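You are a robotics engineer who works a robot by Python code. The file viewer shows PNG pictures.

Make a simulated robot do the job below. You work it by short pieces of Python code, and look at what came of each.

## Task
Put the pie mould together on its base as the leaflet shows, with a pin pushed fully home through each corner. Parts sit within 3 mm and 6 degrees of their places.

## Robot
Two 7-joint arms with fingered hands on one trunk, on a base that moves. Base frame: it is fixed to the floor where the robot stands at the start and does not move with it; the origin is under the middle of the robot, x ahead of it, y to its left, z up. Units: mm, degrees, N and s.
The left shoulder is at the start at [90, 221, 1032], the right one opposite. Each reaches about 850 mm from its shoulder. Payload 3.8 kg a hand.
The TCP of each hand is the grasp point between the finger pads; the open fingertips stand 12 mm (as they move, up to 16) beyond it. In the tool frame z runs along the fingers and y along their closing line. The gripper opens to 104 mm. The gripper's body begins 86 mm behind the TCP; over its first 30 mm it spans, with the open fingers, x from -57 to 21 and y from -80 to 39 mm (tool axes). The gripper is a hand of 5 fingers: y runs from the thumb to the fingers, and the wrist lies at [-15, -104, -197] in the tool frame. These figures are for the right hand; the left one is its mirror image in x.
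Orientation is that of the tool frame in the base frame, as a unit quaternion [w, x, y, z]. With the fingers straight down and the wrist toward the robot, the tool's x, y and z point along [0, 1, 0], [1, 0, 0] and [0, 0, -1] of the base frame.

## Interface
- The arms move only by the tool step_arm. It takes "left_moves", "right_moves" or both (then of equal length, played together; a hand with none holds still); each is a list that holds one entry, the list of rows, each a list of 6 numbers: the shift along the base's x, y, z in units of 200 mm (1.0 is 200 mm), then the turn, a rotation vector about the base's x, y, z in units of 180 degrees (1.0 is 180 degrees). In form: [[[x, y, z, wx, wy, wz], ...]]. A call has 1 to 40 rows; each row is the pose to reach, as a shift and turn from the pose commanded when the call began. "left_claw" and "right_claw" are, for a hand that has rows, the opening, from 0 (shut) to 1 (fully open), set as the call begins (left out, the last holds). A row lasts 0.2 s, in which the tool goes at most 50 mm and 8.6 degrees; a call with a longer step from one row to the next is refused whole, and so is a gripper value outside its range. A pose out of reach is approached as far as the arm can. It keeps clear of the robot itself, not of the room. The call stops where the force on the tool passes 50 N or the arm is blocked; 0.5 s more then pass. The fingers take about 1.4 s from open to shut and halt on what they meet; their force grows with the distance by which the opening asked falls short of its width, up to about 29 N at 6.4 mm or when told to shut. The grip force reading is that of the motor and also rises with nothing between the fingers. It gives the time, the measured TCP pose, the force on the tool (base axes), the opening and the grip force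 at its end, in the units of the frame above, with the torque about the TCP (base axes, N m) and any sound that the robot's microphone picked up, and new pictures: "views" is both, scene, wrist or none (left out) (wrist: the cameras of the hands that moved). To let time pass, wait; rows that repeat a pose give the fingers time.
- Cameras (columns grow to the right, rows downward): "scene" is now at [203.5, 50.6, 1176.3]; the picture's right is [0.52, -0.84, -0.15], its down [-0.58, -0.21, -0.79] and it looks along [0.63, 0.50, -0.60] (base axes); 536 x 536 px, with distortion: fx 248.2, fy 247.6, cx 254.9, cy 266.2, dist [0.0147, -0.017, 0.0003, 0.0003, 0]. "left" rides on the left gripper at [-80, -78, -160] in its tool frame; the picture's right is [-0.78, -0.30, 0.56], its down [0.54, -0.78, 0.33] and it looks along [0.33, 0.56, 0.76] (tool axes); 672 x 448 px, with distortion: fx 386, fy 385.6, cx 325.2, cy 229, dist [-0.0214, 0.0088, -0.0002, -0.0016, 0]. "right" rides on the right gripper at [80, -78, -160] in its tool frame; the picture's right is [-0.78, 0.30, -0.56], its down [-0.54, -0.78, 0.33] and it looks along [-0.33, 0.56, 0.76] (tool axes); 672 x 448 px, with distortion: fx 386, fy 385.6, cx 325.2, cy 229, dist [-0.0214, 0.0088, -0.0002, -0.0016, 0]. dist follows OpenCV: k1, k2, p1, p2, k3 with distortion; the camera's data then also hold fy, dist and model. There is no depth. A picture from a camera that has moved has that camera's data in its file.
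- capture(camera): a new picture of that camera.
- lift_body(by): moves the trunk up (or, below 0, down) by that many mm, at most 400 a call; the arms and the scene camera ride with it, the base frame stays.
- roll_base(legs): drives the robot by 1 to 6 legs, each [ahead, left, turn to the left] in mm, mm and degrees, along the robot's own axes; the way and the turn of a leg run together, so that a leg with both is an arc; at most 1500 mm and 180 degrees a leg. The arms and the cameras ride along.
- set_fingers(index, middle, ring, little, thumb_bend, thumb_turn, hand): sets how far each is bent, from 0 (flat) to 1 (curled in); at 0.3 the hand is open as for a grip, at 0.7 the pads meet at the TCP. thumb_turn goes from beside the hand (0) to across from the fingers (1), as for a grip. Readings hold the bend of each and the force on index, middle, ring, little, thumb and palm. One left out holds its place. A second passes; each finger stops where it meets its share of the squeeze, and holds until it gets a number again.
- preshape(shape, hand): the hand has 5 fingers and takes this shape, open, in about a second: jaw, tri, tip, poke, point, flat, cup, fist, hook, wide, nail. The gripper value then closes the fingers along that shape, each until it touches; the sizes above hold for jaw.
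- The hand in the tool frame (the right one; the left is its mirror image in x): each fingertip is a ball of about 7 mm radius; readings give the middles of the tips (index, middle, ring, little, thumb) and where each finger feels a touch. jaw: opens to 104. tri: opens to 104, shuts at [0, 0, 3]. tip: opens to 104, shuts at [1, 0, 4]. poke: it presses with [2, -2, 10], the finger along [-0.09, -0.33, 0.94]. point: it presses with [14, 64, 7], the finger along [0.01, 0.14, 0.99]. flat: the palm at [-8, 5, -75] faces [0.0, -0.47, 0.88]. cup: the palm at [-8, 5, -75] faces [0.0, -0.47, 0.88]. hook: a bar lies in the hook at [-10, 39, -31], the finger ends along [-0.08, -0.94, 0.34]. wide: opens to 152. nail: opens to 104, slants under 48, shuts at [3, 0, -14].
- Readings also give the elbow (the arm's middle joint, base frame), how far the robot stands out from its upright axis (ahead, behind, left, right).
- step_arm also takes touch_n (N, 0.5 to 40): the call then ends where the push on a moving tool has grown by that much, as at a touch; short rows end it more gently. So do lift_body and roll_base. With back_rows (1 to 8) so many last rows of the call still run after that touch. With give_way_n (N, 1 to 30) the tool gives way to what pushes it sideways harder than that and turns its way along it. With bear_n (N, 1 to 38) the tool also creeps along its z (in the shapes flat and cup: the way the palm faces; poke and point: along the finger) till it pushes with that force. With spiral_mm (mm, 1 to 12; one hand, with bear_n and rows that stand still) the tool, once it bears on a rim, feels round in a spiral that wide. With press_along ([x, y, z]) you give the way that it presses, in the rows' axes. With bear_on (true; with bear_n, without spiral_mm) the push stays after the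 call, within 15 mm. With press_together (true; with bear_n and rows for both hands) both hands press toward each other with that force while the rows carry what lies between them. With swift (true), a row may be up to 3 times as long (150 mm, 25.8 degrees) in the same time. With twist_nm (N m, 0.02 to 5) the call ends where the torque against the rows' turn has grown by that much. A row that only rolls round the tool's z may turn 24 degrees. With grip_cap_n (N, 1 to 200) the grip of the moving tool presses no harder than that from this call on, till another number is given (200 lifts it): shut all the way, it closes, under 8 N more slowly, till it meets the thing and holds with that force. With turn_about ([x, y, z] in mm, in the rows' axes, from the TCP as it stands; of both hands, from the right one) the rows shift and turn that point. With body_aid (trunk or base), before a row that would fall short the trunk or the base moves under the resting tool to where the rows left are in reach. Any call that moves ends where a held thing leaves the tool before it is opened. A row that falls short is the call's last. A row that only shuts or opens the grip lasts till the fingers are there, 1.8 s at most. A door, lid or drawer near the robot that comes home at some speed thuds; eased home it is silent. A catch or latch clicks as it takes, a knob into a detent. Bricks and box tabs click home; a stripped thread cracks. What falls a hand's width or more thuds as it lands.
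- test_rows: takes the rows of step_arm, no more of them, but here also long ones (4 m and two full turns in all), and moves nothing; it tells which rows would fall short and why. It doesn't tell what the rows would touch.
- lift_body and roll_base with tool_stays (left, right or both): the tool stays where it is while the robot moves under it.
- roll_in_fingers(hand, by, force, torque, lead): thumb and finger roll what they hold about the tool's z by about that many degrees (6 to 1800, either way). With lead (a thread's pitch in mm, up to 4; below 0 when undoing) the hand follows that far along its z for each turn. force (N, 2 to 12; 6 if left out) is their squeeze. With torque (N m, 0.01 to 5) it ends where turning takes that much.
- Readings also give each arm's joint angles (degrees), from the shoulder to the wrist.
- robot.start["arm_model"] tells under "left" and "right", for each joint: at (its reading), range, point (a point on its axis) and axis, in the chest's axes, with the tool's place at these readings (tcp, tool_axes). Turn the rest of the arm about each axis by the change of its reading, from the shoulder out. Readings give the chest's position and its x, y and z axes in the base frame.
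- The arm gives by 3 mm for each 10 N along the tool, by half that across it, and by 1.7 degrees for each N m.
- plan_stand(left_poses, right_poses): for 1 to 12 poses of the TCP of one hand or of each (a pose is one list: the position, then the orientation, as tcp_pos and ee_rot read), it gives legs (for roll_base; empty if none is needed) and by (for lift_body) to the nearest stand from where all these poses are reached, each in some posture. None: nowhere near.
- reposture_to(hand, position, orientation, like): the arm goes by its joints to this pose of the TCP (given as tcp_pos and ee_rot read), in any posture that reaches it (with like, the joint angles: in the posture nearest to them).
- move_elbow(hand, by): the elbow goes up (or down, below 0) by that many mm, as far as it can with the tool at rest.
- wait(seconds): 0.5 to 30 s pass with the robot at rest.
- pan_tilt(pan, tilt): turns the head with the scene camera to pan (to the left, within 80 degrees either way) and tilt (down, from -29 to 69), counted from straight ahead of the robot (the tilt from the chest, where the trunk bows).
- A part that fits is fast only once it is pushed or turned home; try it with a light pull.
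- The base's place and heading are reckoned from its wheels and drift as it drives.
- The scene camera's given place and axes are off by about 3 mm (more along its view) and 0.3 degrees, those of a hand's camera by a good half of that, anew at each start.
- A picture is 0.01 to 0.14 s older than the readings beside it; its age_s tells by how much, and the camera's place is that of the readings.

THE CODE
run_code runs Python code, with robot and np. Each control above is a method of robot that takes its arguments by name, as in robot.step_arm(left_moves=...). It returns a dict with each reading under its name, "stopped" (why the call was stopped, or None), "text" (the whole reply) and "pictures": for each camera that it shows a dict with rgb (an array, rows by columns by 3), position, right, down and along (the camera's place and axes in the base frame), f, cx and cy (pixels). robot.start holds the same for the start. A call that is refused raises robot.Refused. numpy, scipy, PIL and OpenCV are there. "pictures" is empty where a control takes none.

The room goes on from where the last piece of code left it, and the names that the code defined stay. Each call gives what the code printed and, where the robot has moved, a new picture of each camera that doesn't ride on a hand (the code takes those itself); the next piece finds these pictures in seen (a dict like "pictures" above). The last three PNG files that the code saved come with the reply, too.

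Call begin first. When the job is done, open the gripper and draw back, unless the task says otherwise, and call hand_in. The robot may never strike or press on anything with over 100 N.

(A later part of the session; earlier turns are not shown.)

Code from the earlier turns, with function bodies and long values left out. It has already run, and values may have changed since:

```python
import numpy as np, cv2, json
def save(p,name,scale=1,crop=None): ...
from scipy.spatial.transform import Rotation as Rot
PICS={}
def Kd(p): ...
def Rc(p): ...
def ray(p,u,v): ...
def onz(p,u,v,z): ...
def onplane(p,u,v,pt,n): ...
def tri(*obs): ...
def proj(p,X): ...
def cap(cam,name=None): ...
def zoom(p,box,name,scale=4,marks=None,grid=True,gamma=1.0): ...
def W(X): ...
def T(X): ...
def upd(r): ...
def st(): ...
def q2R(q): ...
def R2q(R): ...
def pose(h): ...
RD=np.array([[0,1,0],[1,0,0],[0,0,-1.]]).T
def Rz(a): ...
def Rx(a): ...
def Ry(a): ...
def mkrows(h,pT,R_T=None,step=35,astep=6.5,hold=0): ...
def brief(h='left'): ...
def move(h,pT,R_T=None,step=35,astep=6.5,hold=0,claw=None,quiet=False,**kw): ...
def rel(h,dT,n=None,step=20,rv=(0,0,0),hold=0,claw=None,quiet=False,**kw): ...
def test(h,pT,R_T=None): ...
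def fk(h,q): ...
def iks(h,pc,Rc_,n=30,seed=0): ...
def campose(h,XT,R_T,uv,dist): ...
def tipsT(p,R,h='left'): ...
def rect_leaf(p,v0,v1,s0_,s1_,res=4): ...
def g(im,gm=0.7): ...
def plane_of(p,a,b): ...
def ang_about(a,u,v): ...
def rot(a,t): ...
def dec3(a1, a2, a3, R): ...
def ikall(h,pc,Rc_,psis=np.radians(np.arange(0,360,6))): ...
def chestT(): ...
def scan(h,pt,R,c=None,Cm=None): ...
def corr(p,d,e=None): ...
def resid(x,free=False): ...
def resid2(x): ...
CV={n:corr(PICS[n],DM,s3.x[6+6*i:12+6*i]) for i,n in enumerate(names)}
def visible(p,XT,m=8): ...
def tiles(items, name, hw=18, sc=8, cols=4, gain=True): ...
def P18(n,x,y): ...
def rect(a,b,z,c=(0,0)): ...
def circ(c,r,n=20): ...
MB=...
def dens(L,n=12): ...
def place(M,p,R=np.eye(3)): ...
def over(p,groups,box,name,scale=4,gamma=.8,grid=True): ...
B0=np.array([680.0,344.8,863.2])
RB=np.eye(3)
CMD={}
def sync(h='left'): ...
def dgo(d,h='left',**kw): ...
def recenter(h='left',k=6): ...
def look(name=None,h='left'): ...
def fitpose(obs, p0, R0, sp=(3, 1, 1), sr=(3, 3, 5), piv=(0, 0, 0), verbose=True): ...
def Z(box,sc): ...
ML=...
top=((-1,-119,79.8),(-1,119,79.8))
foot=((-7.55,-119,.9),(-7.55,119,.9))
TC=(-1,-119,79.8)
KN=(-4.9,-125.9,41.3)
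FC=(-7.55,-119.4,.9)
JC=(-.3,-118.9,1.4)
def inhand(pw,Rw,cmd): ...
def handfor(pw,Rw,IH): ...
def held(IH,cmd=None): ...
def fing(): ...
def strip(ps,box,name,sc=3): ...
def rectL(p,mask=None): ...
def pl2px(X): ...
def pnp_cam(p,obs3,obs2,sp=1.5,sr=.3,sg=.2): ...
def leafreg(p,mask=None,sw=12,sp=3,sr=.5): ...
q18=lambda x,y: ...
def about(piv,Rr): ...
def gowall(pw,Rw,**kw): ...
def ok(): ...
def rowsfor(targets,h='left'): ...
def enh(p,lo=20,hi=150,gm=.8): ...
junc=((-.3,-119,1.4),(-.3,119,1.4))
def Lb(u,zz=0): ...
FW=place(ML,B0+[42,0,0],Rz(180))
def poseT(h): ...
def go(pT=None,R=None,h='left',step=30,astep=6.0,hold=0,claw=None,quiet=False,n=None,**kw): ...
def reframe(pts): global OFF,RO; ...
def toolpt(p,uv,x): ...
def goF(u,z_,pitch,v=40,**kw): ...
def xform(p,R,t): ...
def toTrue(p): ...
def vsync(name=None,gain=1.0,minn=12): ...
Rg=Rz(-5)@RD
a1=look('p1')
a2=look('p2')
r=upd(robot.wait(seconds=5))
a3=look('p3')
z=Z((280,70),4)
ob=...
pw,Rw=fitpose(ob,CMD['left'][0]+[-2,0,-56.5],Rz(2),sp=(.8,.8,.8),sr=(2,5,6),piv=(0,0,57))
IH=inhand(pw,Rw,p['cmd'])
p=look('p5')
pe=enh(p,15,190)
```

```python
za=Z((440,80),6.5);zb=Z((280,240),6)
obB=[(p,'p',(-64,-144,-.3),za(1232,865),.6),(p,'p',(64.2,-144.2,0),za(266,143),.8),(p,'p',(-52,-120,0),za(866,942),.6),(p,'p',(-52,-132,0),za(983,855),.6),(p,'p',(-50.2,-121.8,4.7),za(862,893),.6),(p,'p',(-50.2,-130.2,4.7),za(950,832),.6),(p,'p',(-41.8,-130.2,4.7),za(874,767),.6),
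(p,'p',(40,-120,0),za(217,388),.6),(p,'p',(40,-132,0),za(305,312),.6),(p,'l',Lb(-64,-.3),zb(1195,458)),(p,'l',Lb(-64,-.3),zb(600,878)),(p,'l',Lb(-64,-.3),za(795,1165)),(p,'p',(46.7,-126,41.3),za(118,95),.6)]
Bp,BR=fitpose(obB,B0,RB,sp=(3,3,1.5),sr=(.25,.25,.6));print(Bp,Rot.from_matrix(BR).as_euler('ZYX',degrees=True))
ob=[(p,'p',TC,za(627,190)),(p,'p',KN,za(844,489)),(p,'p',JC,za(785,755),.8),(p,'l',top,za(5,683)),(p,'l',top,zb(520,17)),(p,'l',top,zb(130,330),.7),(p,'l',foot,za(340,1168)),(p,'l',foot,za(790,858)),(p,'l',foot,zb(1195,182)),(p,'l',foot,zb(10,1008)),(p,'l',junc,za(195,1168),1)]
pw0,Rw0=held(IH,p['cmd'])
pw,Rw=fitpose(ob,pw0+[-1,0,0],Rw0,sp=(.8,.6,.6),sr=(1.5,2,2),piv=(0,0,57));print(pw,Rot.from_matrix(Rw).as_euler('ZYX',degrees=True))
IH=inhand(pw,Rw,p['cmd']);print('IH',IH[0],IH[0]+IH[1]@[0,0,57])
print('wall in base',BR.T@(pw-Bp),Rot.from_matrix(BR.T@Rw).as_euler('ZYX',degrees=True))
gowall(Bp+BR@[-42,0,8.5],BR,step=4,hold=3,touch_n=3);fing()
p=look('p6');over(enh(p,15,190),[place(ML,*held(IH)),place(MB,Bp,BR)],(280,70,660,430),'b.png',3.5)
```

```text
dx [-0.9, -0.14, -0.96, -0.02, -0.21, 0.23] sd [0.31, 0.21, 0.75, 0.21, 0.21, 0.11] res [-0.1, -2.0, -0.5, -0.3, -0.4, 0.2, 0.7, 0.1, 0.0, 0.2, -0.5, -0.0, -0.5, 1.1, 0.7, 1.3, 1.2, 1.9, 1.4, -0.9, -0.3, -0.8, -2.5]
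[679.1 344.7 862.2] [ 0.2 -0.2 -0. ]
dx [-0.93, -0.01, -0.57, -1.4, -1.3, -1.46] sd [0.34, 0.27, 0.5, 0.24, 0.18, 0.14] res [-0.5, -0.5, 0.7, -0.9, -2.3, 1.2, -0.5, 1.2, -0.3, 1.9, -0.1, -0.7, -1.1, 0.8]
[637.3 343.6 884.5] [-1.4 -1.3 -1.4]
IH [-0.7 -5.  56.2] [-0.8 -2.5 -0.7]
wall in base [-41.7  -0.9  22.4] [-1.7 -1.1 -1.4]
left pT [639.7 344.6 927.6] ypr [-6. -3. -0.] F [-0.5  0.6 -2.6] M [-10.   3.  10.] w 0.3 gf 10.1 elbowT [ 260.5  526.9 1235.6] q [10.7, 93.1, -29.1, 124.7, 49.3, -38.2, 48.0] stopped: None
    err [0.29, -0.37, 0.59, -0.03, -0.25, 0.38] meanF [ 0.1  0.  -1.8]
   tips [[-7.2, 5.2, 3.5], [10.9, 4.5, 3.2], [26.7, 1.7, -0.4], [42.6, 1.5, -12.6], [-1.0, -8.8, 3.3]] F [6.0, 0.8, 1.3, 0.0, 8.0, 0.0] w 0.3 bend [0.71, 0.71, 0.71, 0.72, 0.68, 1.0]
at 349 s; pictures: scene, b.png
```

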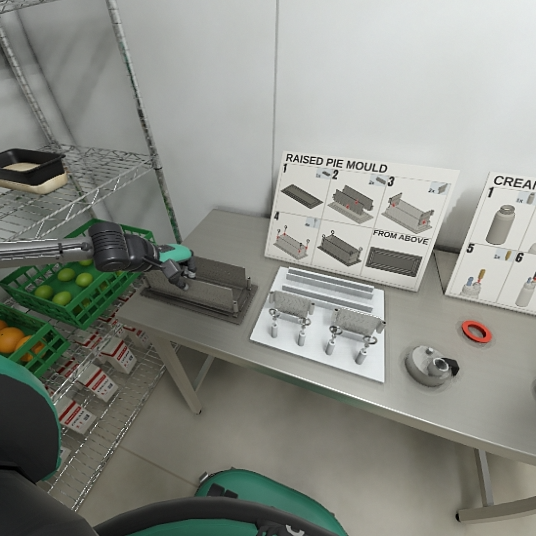

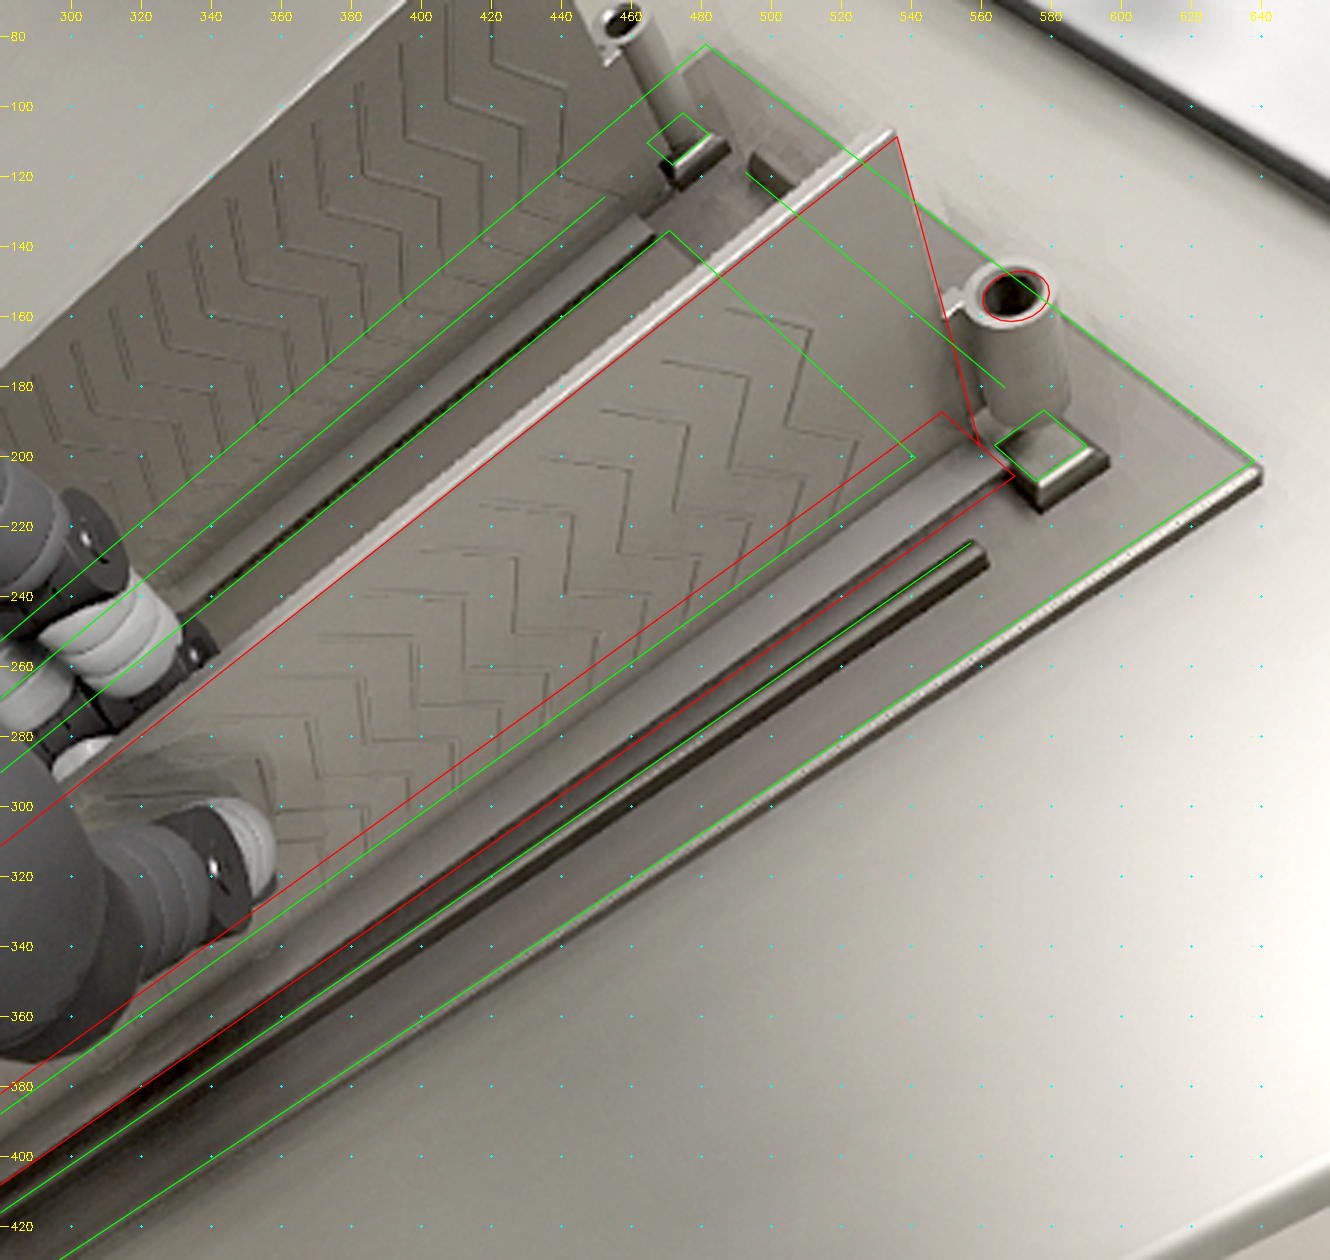

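```python
Bp2=Bp+[-0.6,0,0];BR2=Rz(-0.4)@BR
gowall(Bp2+BR2@[-42,0,4],BR2,step=1.5,hold=2,touch_n=3);fing()
a=look('p7')
gowall(Bp2+BR2@[-42,0,1],BR2,step=1,hold=3,touch_n=3);fing()
b=look('p8');over(enh(b,15,190),[place(ML,*held(IH)),place(MB,Bp,BR)],(280,70,660,430),'b.png',3.5)
strip([enh(a,15,190),enh(b,15,190)],(510,130,630,250),'a.png',6)
```

```text
left pT [638.8 346.  923.7] ypr [-6.5 -2.8 -0.2] F [-0.5  0.7 -1.6] M [-35. -10.  40.] w 0.3 gf 9.8 elbowT [ 262.   526.8 1234.7] q [10.3, 92.7, -29.4, 124.3, 49.1, -37.5, 47.4] stopped: None
    err [-0.09, 0.69, 1.19, -0.14, -0.06, 0.29] meanF [ 0.3  0.5 -1.2]
   tips [[-7.2, 5.2, 3.5], [10.9, 4.5, 3.2], [26.7, 1.7, -0.4], [42.6, 1.5, -12.6], [-1.0, -8.8, 3.3]] F [6.0, 0.7, 1.3, 0.1, 8.1, 0.1] w 0.3 bend [0.71, 0.71, 0.71, 0.72, 0.69, 1.0]
left pT [639.4 344.5 921.9] ypr [-6.7 -2.8 -0.2] F [-0.5  0.9 -1.6] M [10. -3. 10.] w 0.3 gf 10.7 elbowT [ 261.9  527.8 1232.9] q [10.2, 92.5, -29.6, 124.2, 48.6, -37.4, 47.6] stopped: None
    err [0.51, -0.75, 2.39, -0.14, -0.06, 0.13] meanF [ 0.2 -0.4 -1.7]
   tips [[-7.2, 5.2, 3.5], [10.9, 4.5, 3.2], [26.7, 1.7, -0.4], [42.6, 1.5, -12.6], [-1.0, -8.8, 3.3]] F [6.0, 0.8, 1.3, 0.0, 8.2, 0.0] w 0.3 bend [0.71, 0.71, 0.71, 0.72, 0.69, 1.0]
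at 352 s; pictures: scene, b.png, a.png
```

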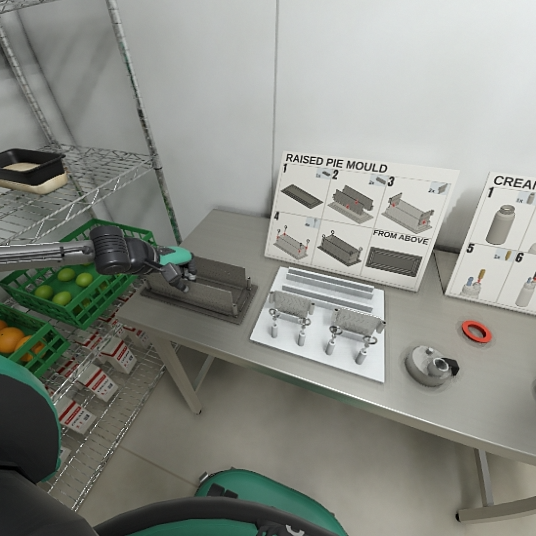

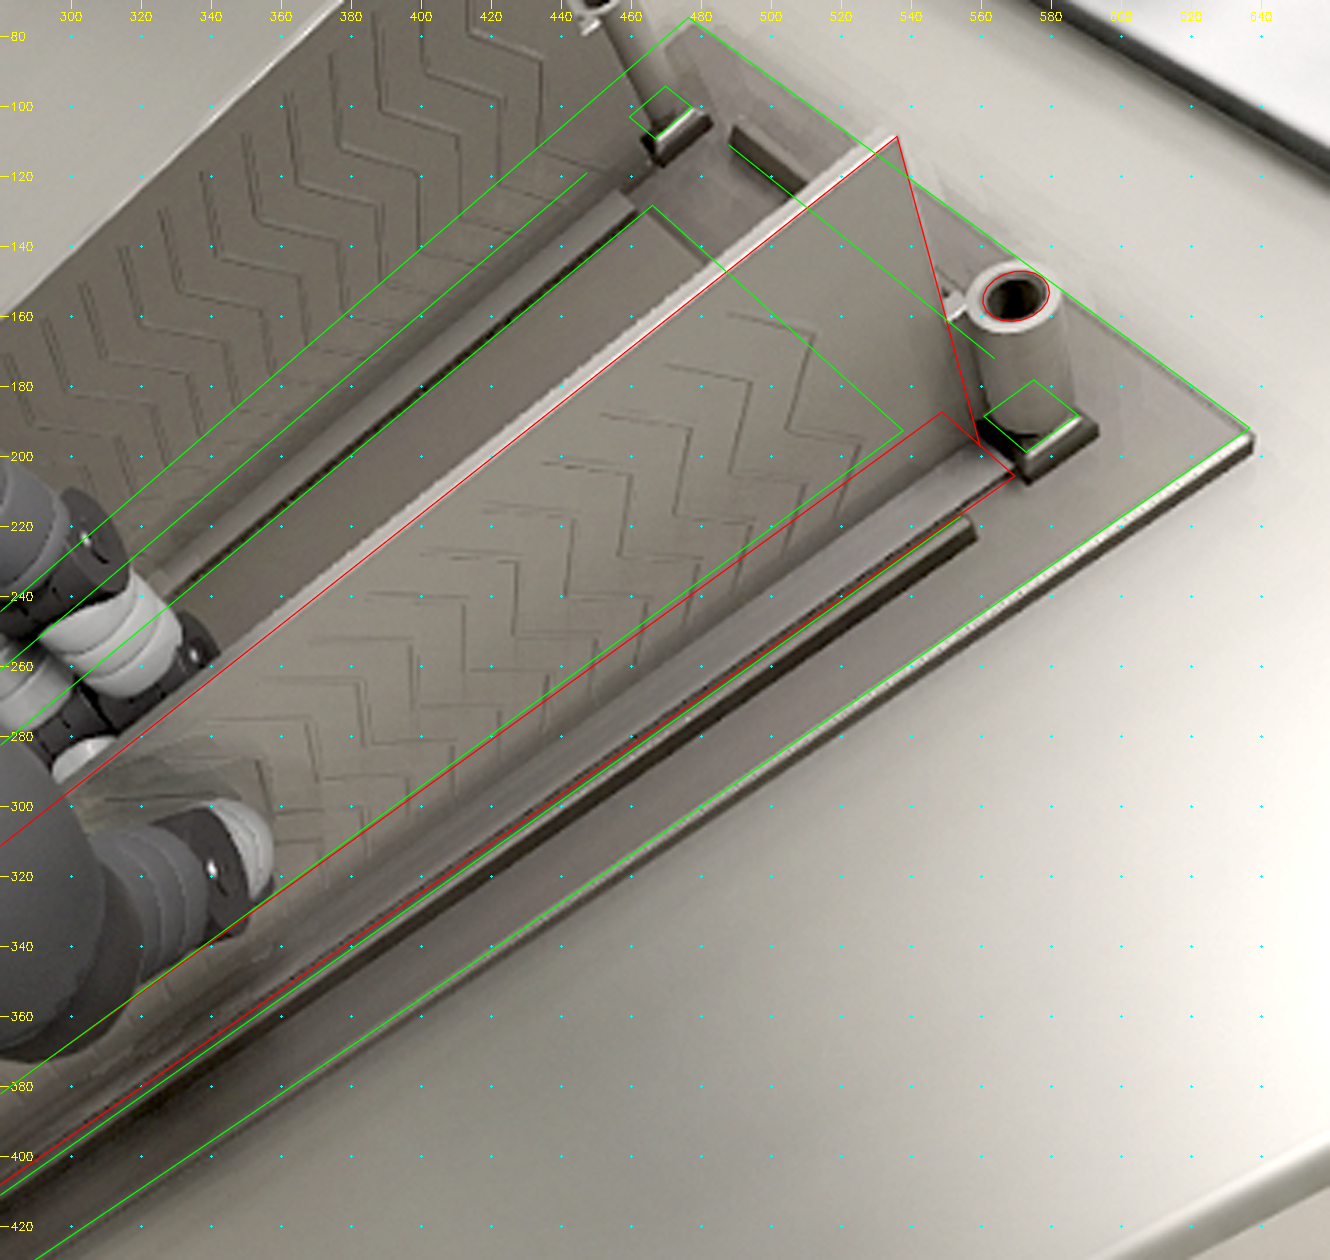

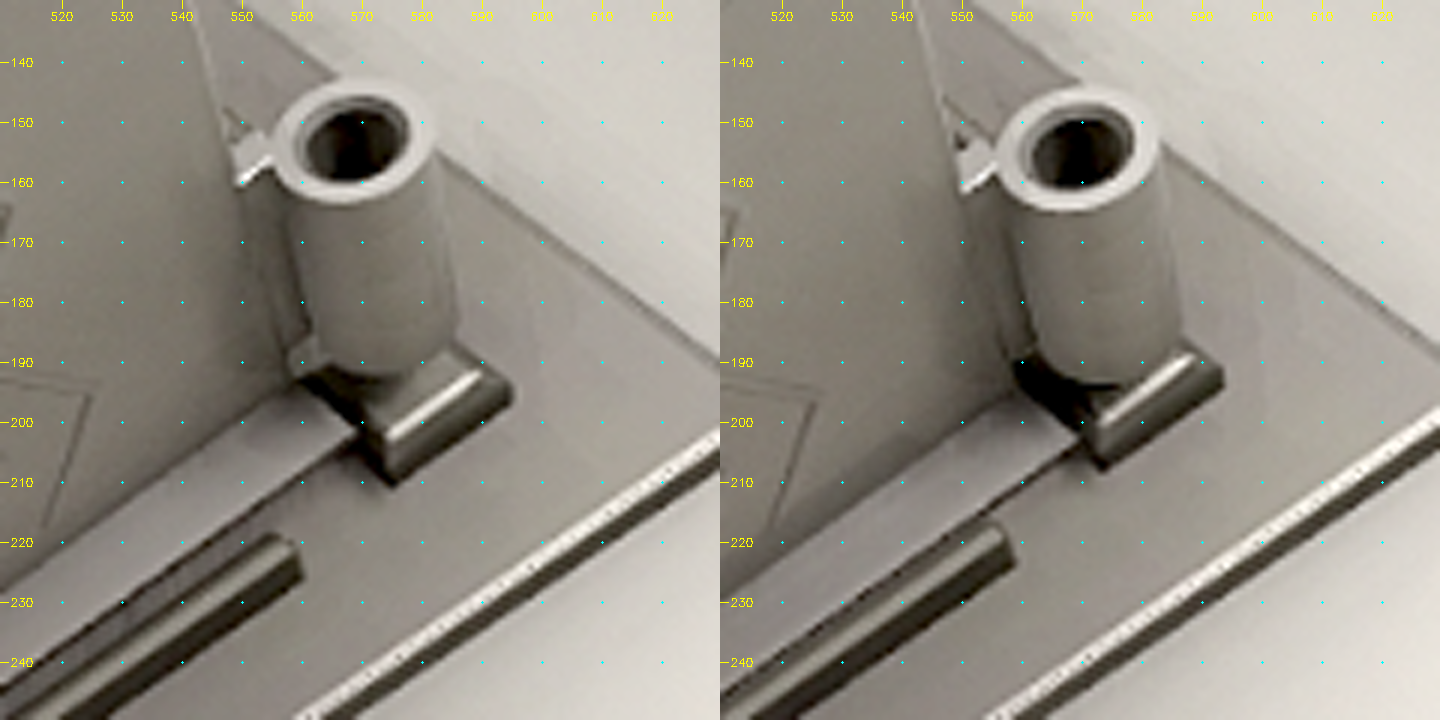

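```python
def press_down(thr=2.0,maxn=6,d=1.0):
    for i in range(maxn):
        r=dgo((0,0,-d),hold=4,touch_n=5,quiet=True);F=T(r['left_mean force']) if 'left_mean force' in r else T(r['left_force'])
        print('  z',round(CMD['left'][0][2],1),'read',poseT('left')[0],'F',F,'M',np.round(T(r['left_moment'])*1000))
        if r['stopped'] or F[2]>thr: break
press_down();fing()
c=look('p9');strip([enh(b,15,190),enh(c,15,190)],(510,130,630,250),'a.png',6)
over(enh(c,15,190),[place(ML,Bp+BR@[-42,0,0],BR),place(MB,Bp,BR)],(280,70,660,430),'b.png',3.5)
```

```text
z 918.5 read [638.4 345.  920.3] F [-0.1 -0.1 -0.6] M [ 35.  10. -60.]
  z 917.5 read [638.8 345.8 919.8] F [ 0.4 -0.7  2.6] M [-13.  -7. -10.]
   tips [[-7.2, 5.2, 3.5], [11.3, 4.0, 3.3], [26.7, 1.7, -0.4], [42.6, 1.5, -12.6], [-1.0, -8.8, 3.3]] F [5.7, 1.0, 2.1, 0.1, 8.4, 0.0] w 0.2 bend [0.7, 0.71, 0.71, 0.72, 0.69, 1.0]
at 355 s; pictures: scene, a.png, b.png
```

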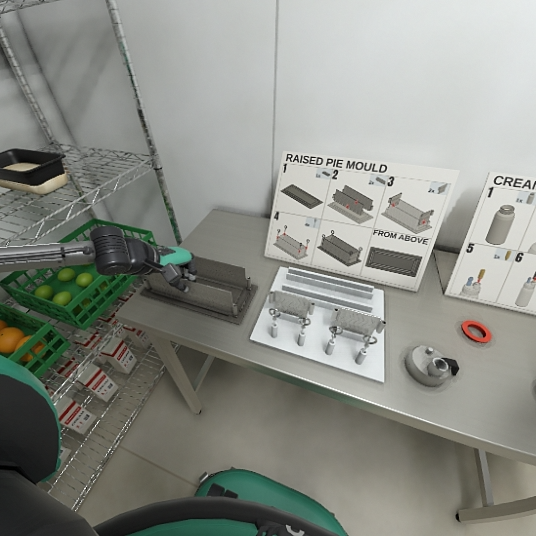

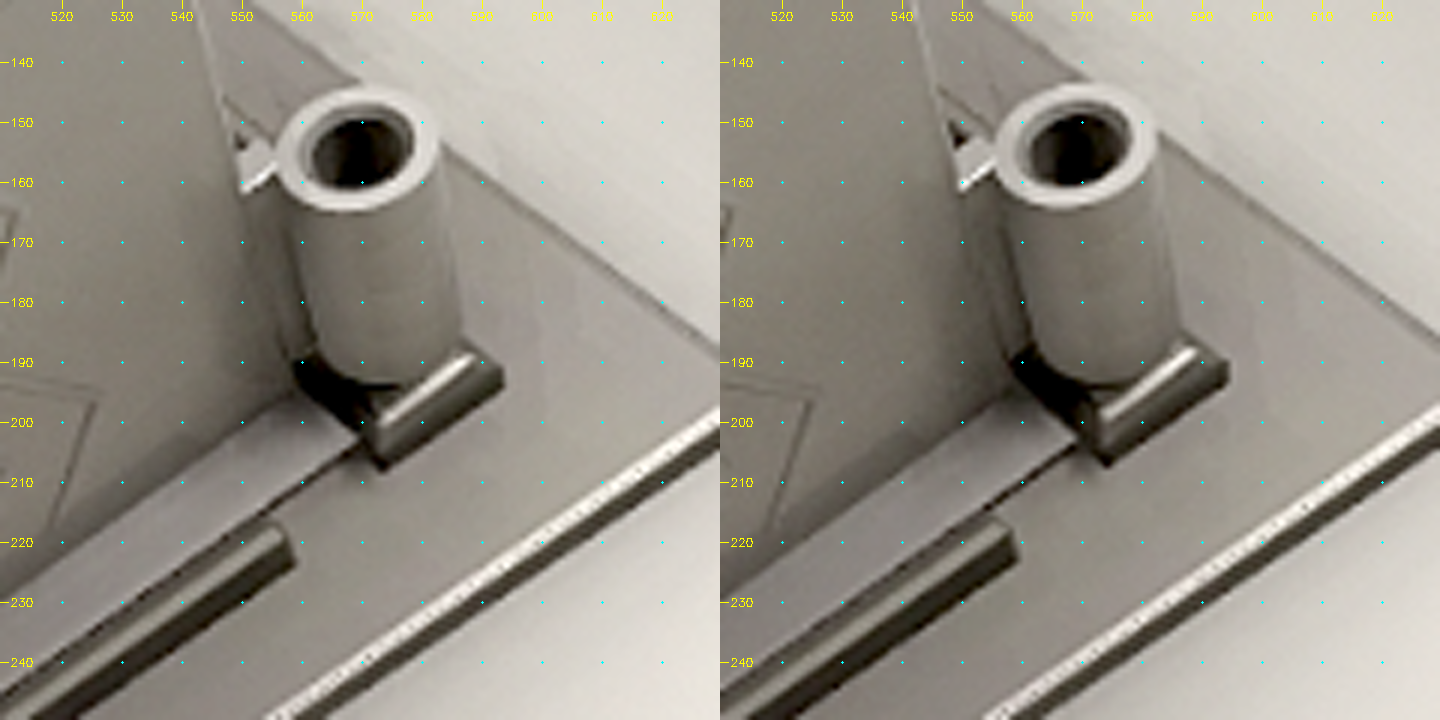

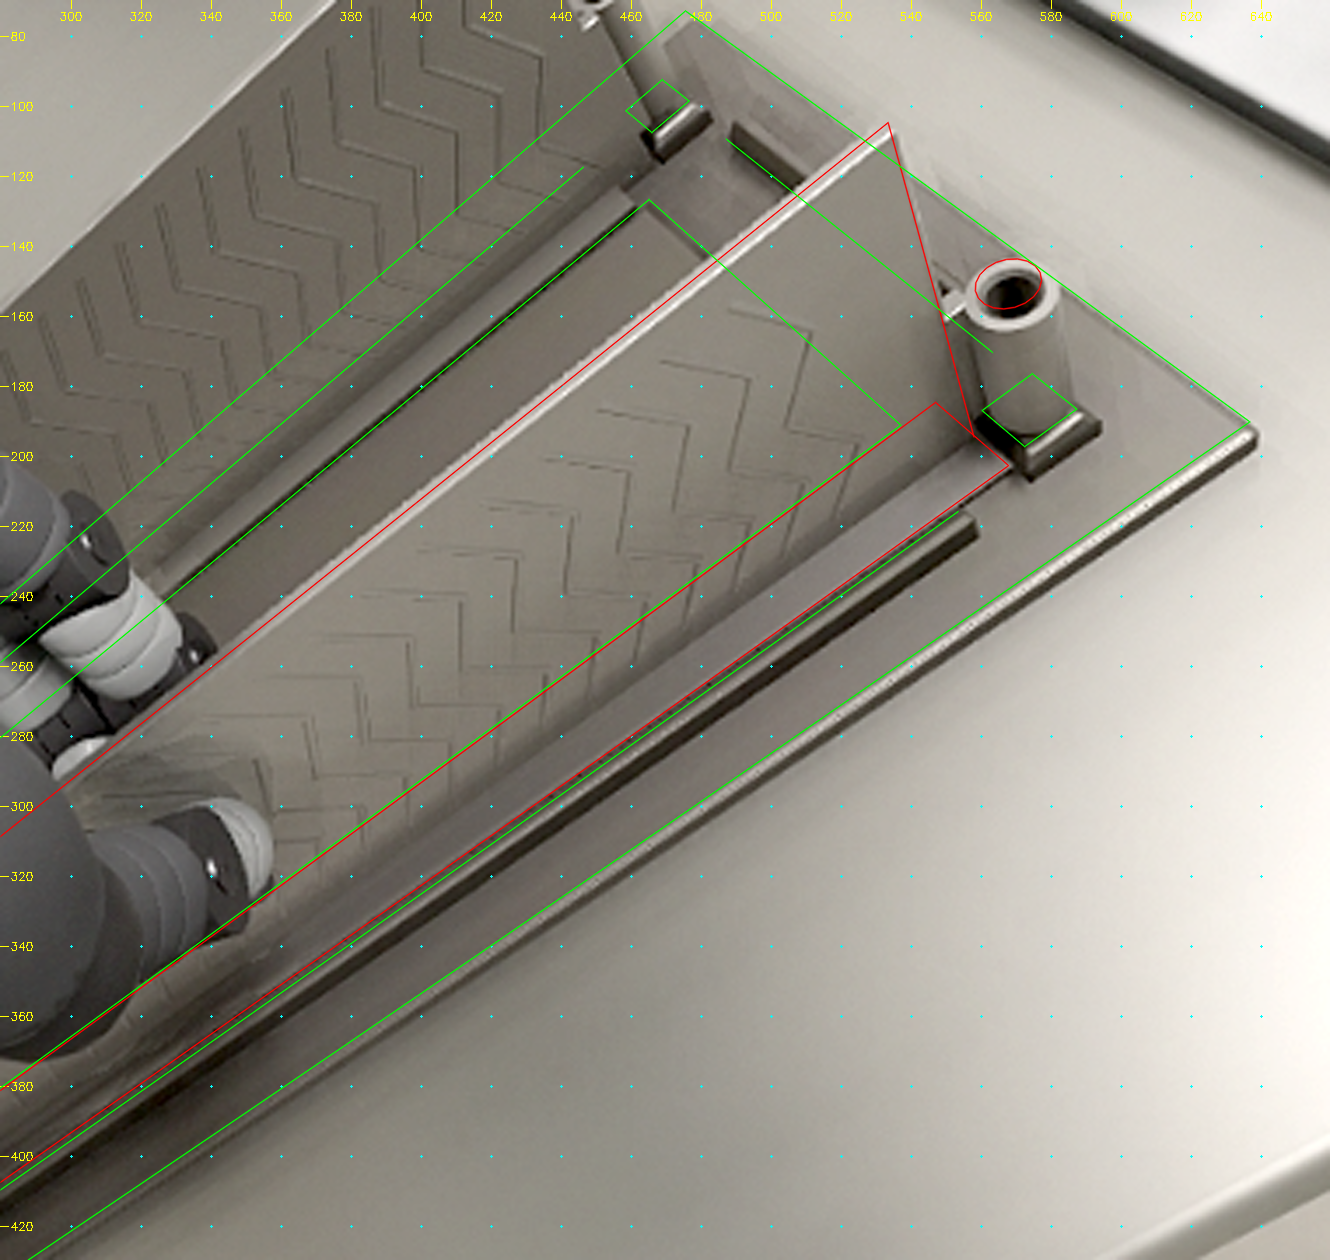

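```python
dgo((0,0,0.7),hold=1,quiet=True)
go(claw=0.13,hold=8,quiet=True);fing()
d=look('p10');strip([enh(c,15,190),enh(d,15,190)],(500,90,630,250),'a.png',5)
go(claw=0.3,hold=3,quiet=True)
dgo((0,0,35),step=7,touch_n=3,quiet=True);dgo((10,0,45),step=15)
upd(robot.move_elbow(hand='left',by=-120));brief()
go((745,300,1000),RD,quiet=True);q0=look('q0')
NW=place(ML,B0+[-42,0,0])
over(enh(q0,15,190),[NW,place(MB,B0,RB),FW],(440,230,672,448),'b.png',5)
go((740,400,1000),Rz(-100)@RD);q1=look('q1')
over(enh(q1,15,190),[NW,place(MB,B0,RB),FW],(340,100,672,448),'c.png',3.5)
```

```text
tips [[-6.4, 13.5, 3.6], [10.7, 14.6, 2.3], [27.5, 14.3, -0.4], [42.0, 15.7, -12.5], [0.3, -15.2, 2.7]] F [0.0, 0.0, 0.1, 0.1, 0.0, 0.0] w 12.7 bend [0.65, 0.65, 0.65, 0.65, 0.65, 1.0]
left pT [647.2 345.6 999.1] ypr [-6.7 -2.8 -0.2] F [-0.7  1.  -0.5] M [ 3. 10. 10.] w 30.0 gf 0.0 elbowT [ 255.7  527.1 1273.7] q [15.0, 99.2, -22.6, 126.3, 65.4, -42.0, 40.6] stopped: None
    err [-1.69, 0.32, 0.89, -0.14, -0.06, 0.13] meanF 
left pT [647.9 345.8 998.3] ypr [-6.3 -2.5 -0.2] F [ 1.1 -0.6 -1. ] M [-23.  28. -20.] w 30.0 gf 0.1 elbowT [ 251.   529.1 1217.3] q [100.2, 93.7, -102.4, 126.6, 64.9, -50.8, 34.8] stopped: None
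left pT [ 738.6  400.7 1000.8] ypr [-99.7   0.1  -0.1] F [0.4 0.2 0.7] M [ 15.  16. -10.] w 30.0 gf 0.1 elbowT [ 451.4  431.3 1215.9] q [89.7, 48.3, -88.7, 41.8, 124.9, -97.5, -105.1] stopped: None
    err [-1.44, 0.73, 0.83, 0.14, 0.12, 0.29] meanF
at 372 s; pictures: scene, a.png, b.png, c.png
```

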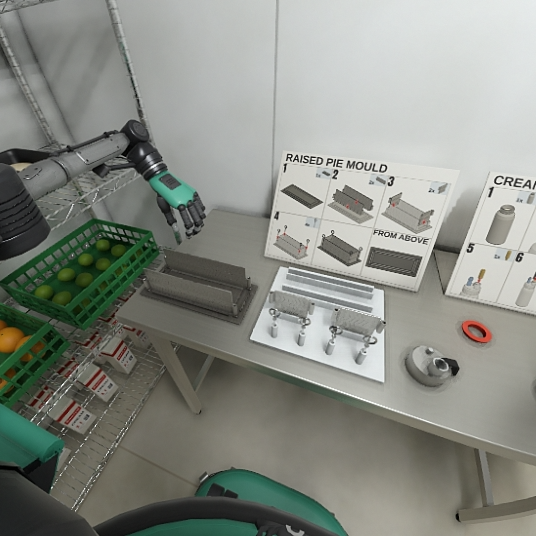

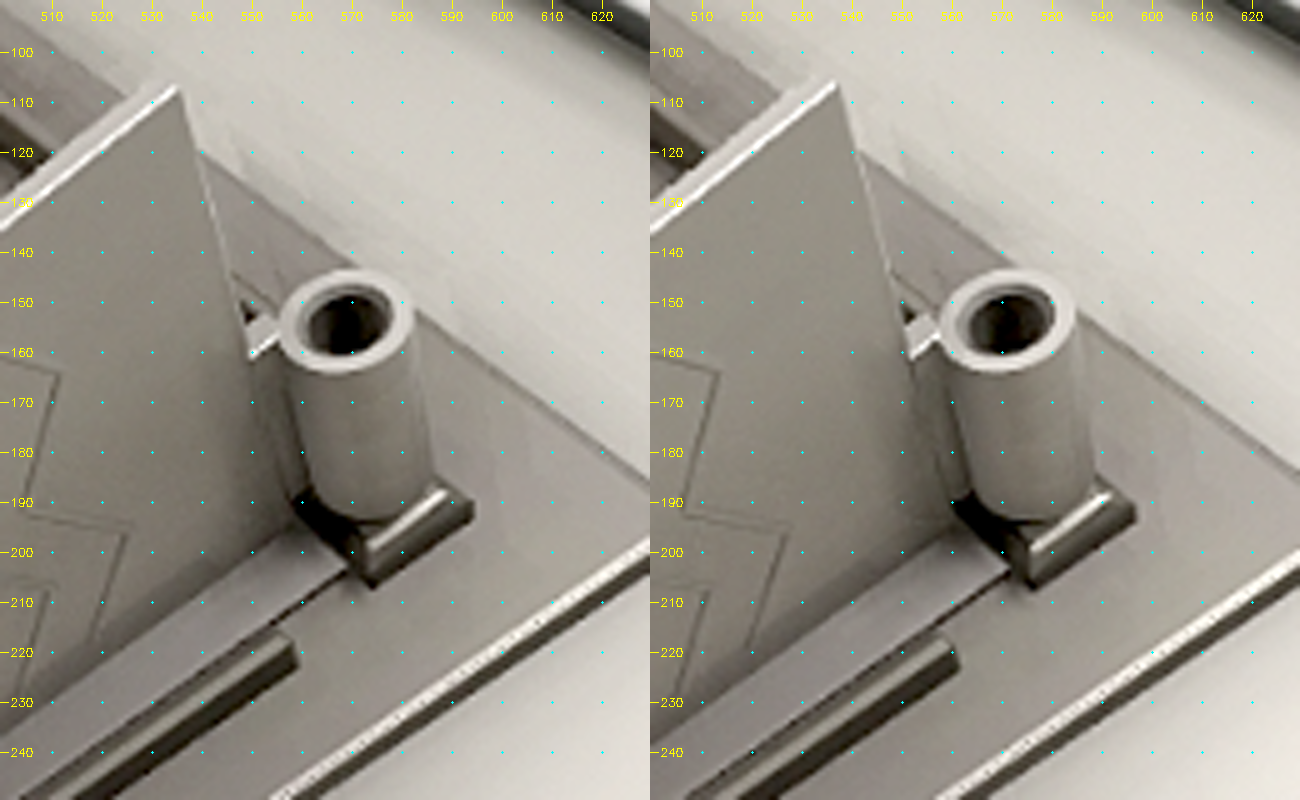

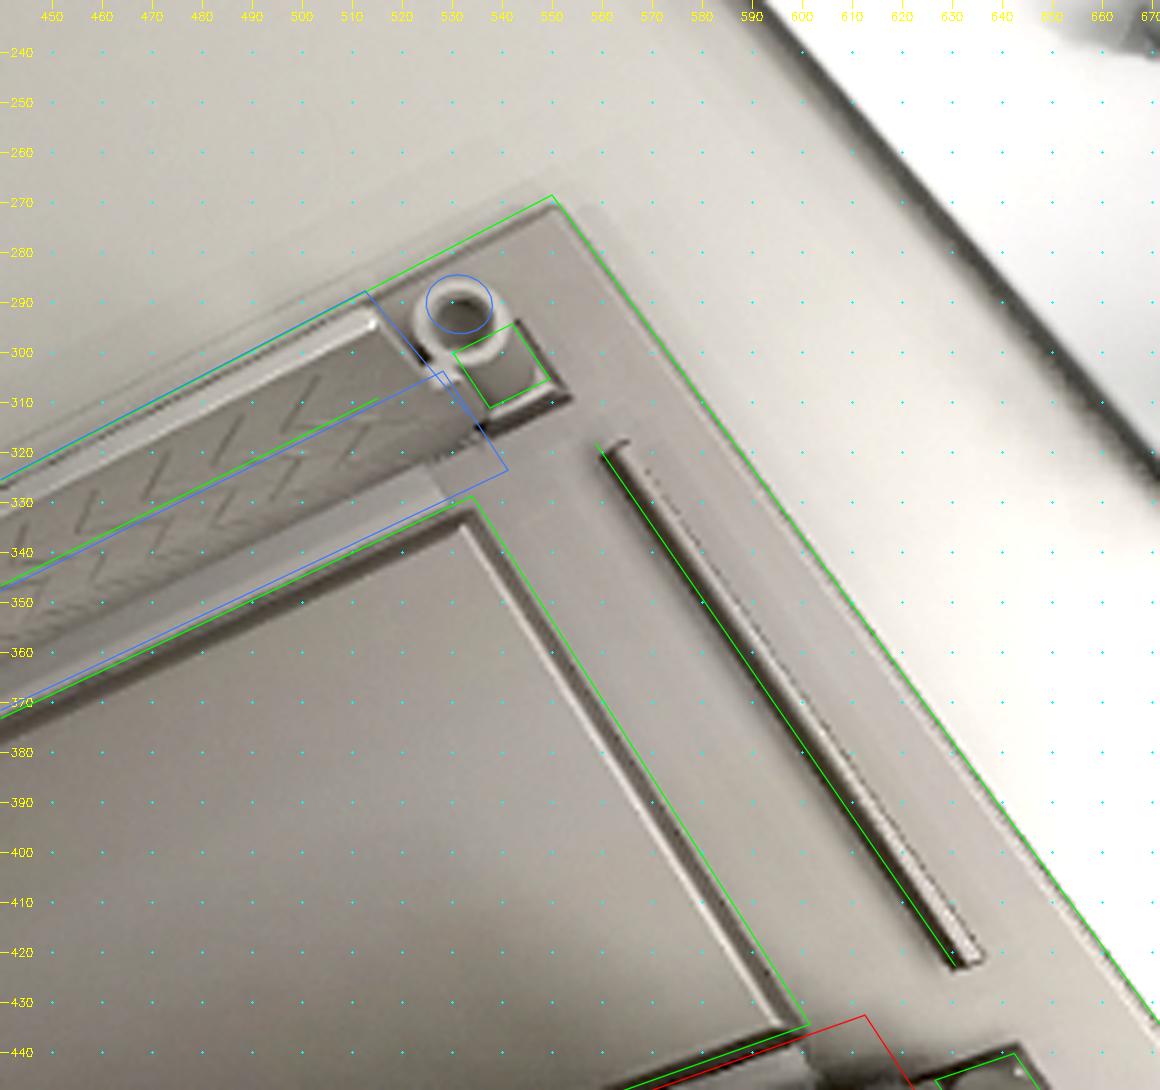

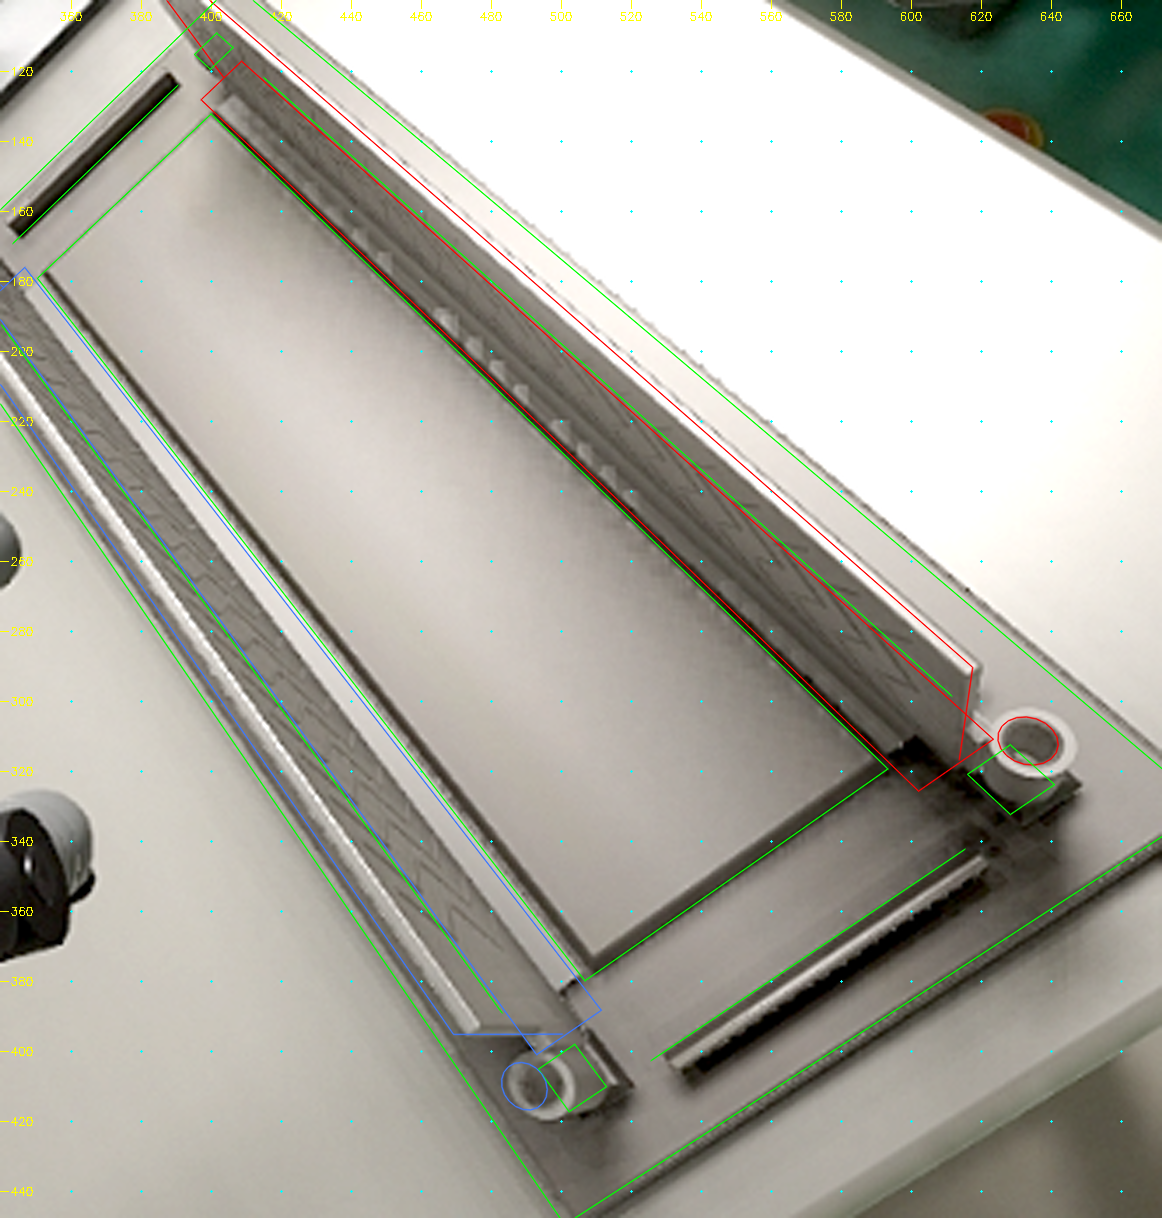

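```python
go((740,330,1040),Rz(-30)@RD,quiet=True)
Rv=Rz(40)@Ry(-25)@RD
go((740,330,1080),Rv);u0=look('u0');save(u0,'a.png',1.8)
go((740,380,1200),Rv);u1=look('u1');save(u1,'b.png',1.8)
go((740,250,1080),RD)
upd(robot.pan_tilt(pan=55,tilt=15));s=cap('scene','su');save(s,'c.png',2)
```

```text
left pT [ 740.1  330.6 1081.5] ypr [ 40.5 -25.1  -0.5] F [ 0.1  0.6 -0.2] M [ -3. -10.  10.] w 30.0 gf 0.1 elbowT [ 390.7  488.2 1242.8] q [99.7, 64.1, -98.9, 121.1, 28.7, -93.7, 97.4] stopped: None
    err [0.12, 0.61, 1.53, -0.23, -0.38, 0.25] meanF 
left pT [ 740.1  380.7 1201.2] ypr [ 40.3 -24.6  -0.3] F [-0.2 -0.   0.3] M [-16.  15. -10.] w 30.0 gf 0.0 elbowT [ 361.2  500.  1266.2] q [108.1, 69.7, -88.4, 116.8, 39.7, -93.7, 79.5] stopped: None
    err [0.09, 0.73, 1.23, -0.47, 0.08, 0.17] meanF 
left pT [ 739.   250.  1080.7] ypr [ 0.4 -0.1  0.1] F [-0.1 -0.2  0.4] M [-15. -16. -20.] w 30.0 gf 0.1 elbowT [ 390.5  481.9 1252.9] q [98.6, 63.6, -89.1, 110.5, 66.0, -69.7, 51.2] stopped: None
    err [-0.96, -0.02, 0.72, 0.07, -0.06, 0.36] meanF
at 383 s; pictures: scene, a.png, b.png, c.png
```

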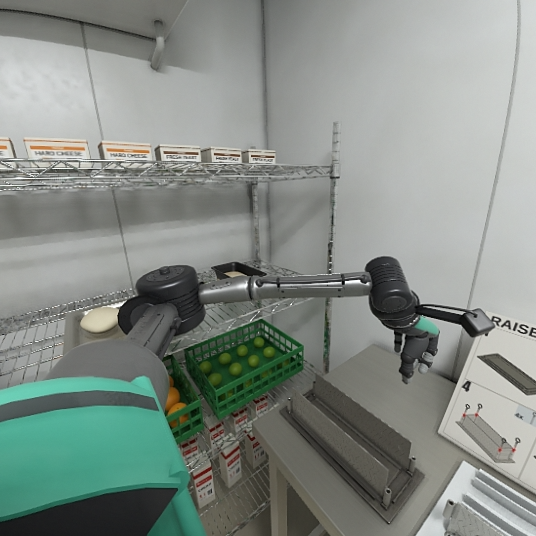

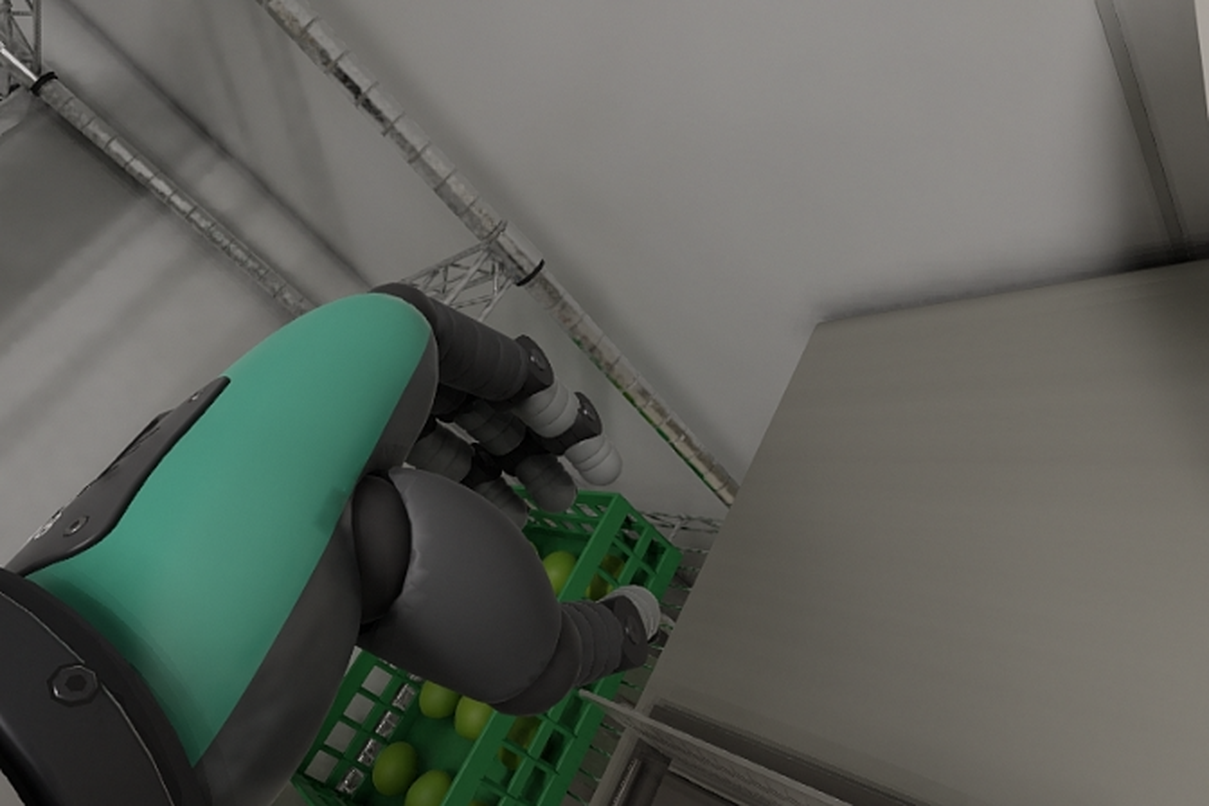

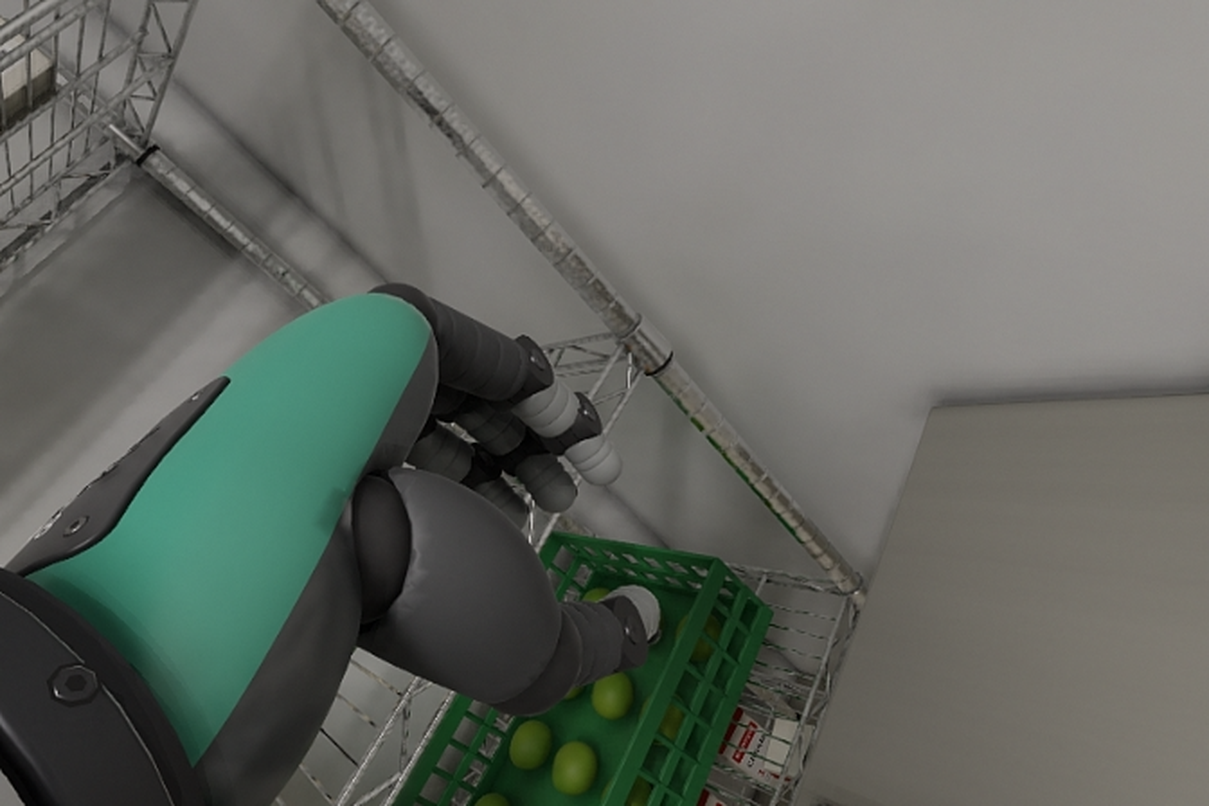

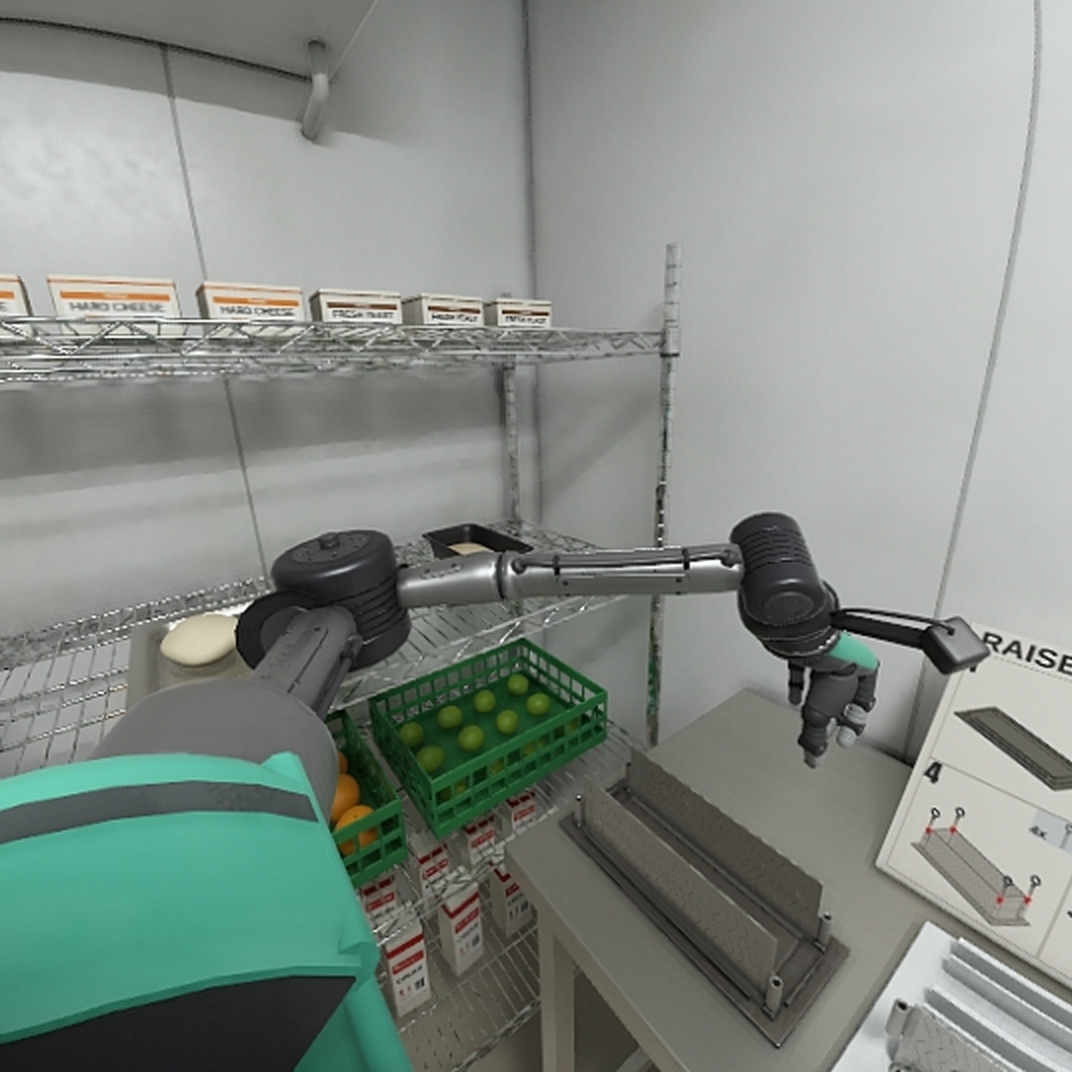

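```python
import inspect
from PIL import Image
for n in ['u0','u1']:
    im=Image.fromarray(CV[n]['rgb']); im.resize((int(672*1.8),int(448*1.8)),Image.LANCZOS).save(n+'.png')
im=Image.fromarray(PICS['su']['rgb']); im.resize((1072,1072),Image.LANCZOS).save('su.png')
print(CV['u0'].keys())
```

```text
dict_keys(['position', 'right', 'down', 'along', 'f', 'cx', 'cy', 'fy', 'dist', 'model', 'age_s', 'rgb', 'cmd', 'raw'])
at 383 s; pictures: u0.png, u1.png, su.png
```

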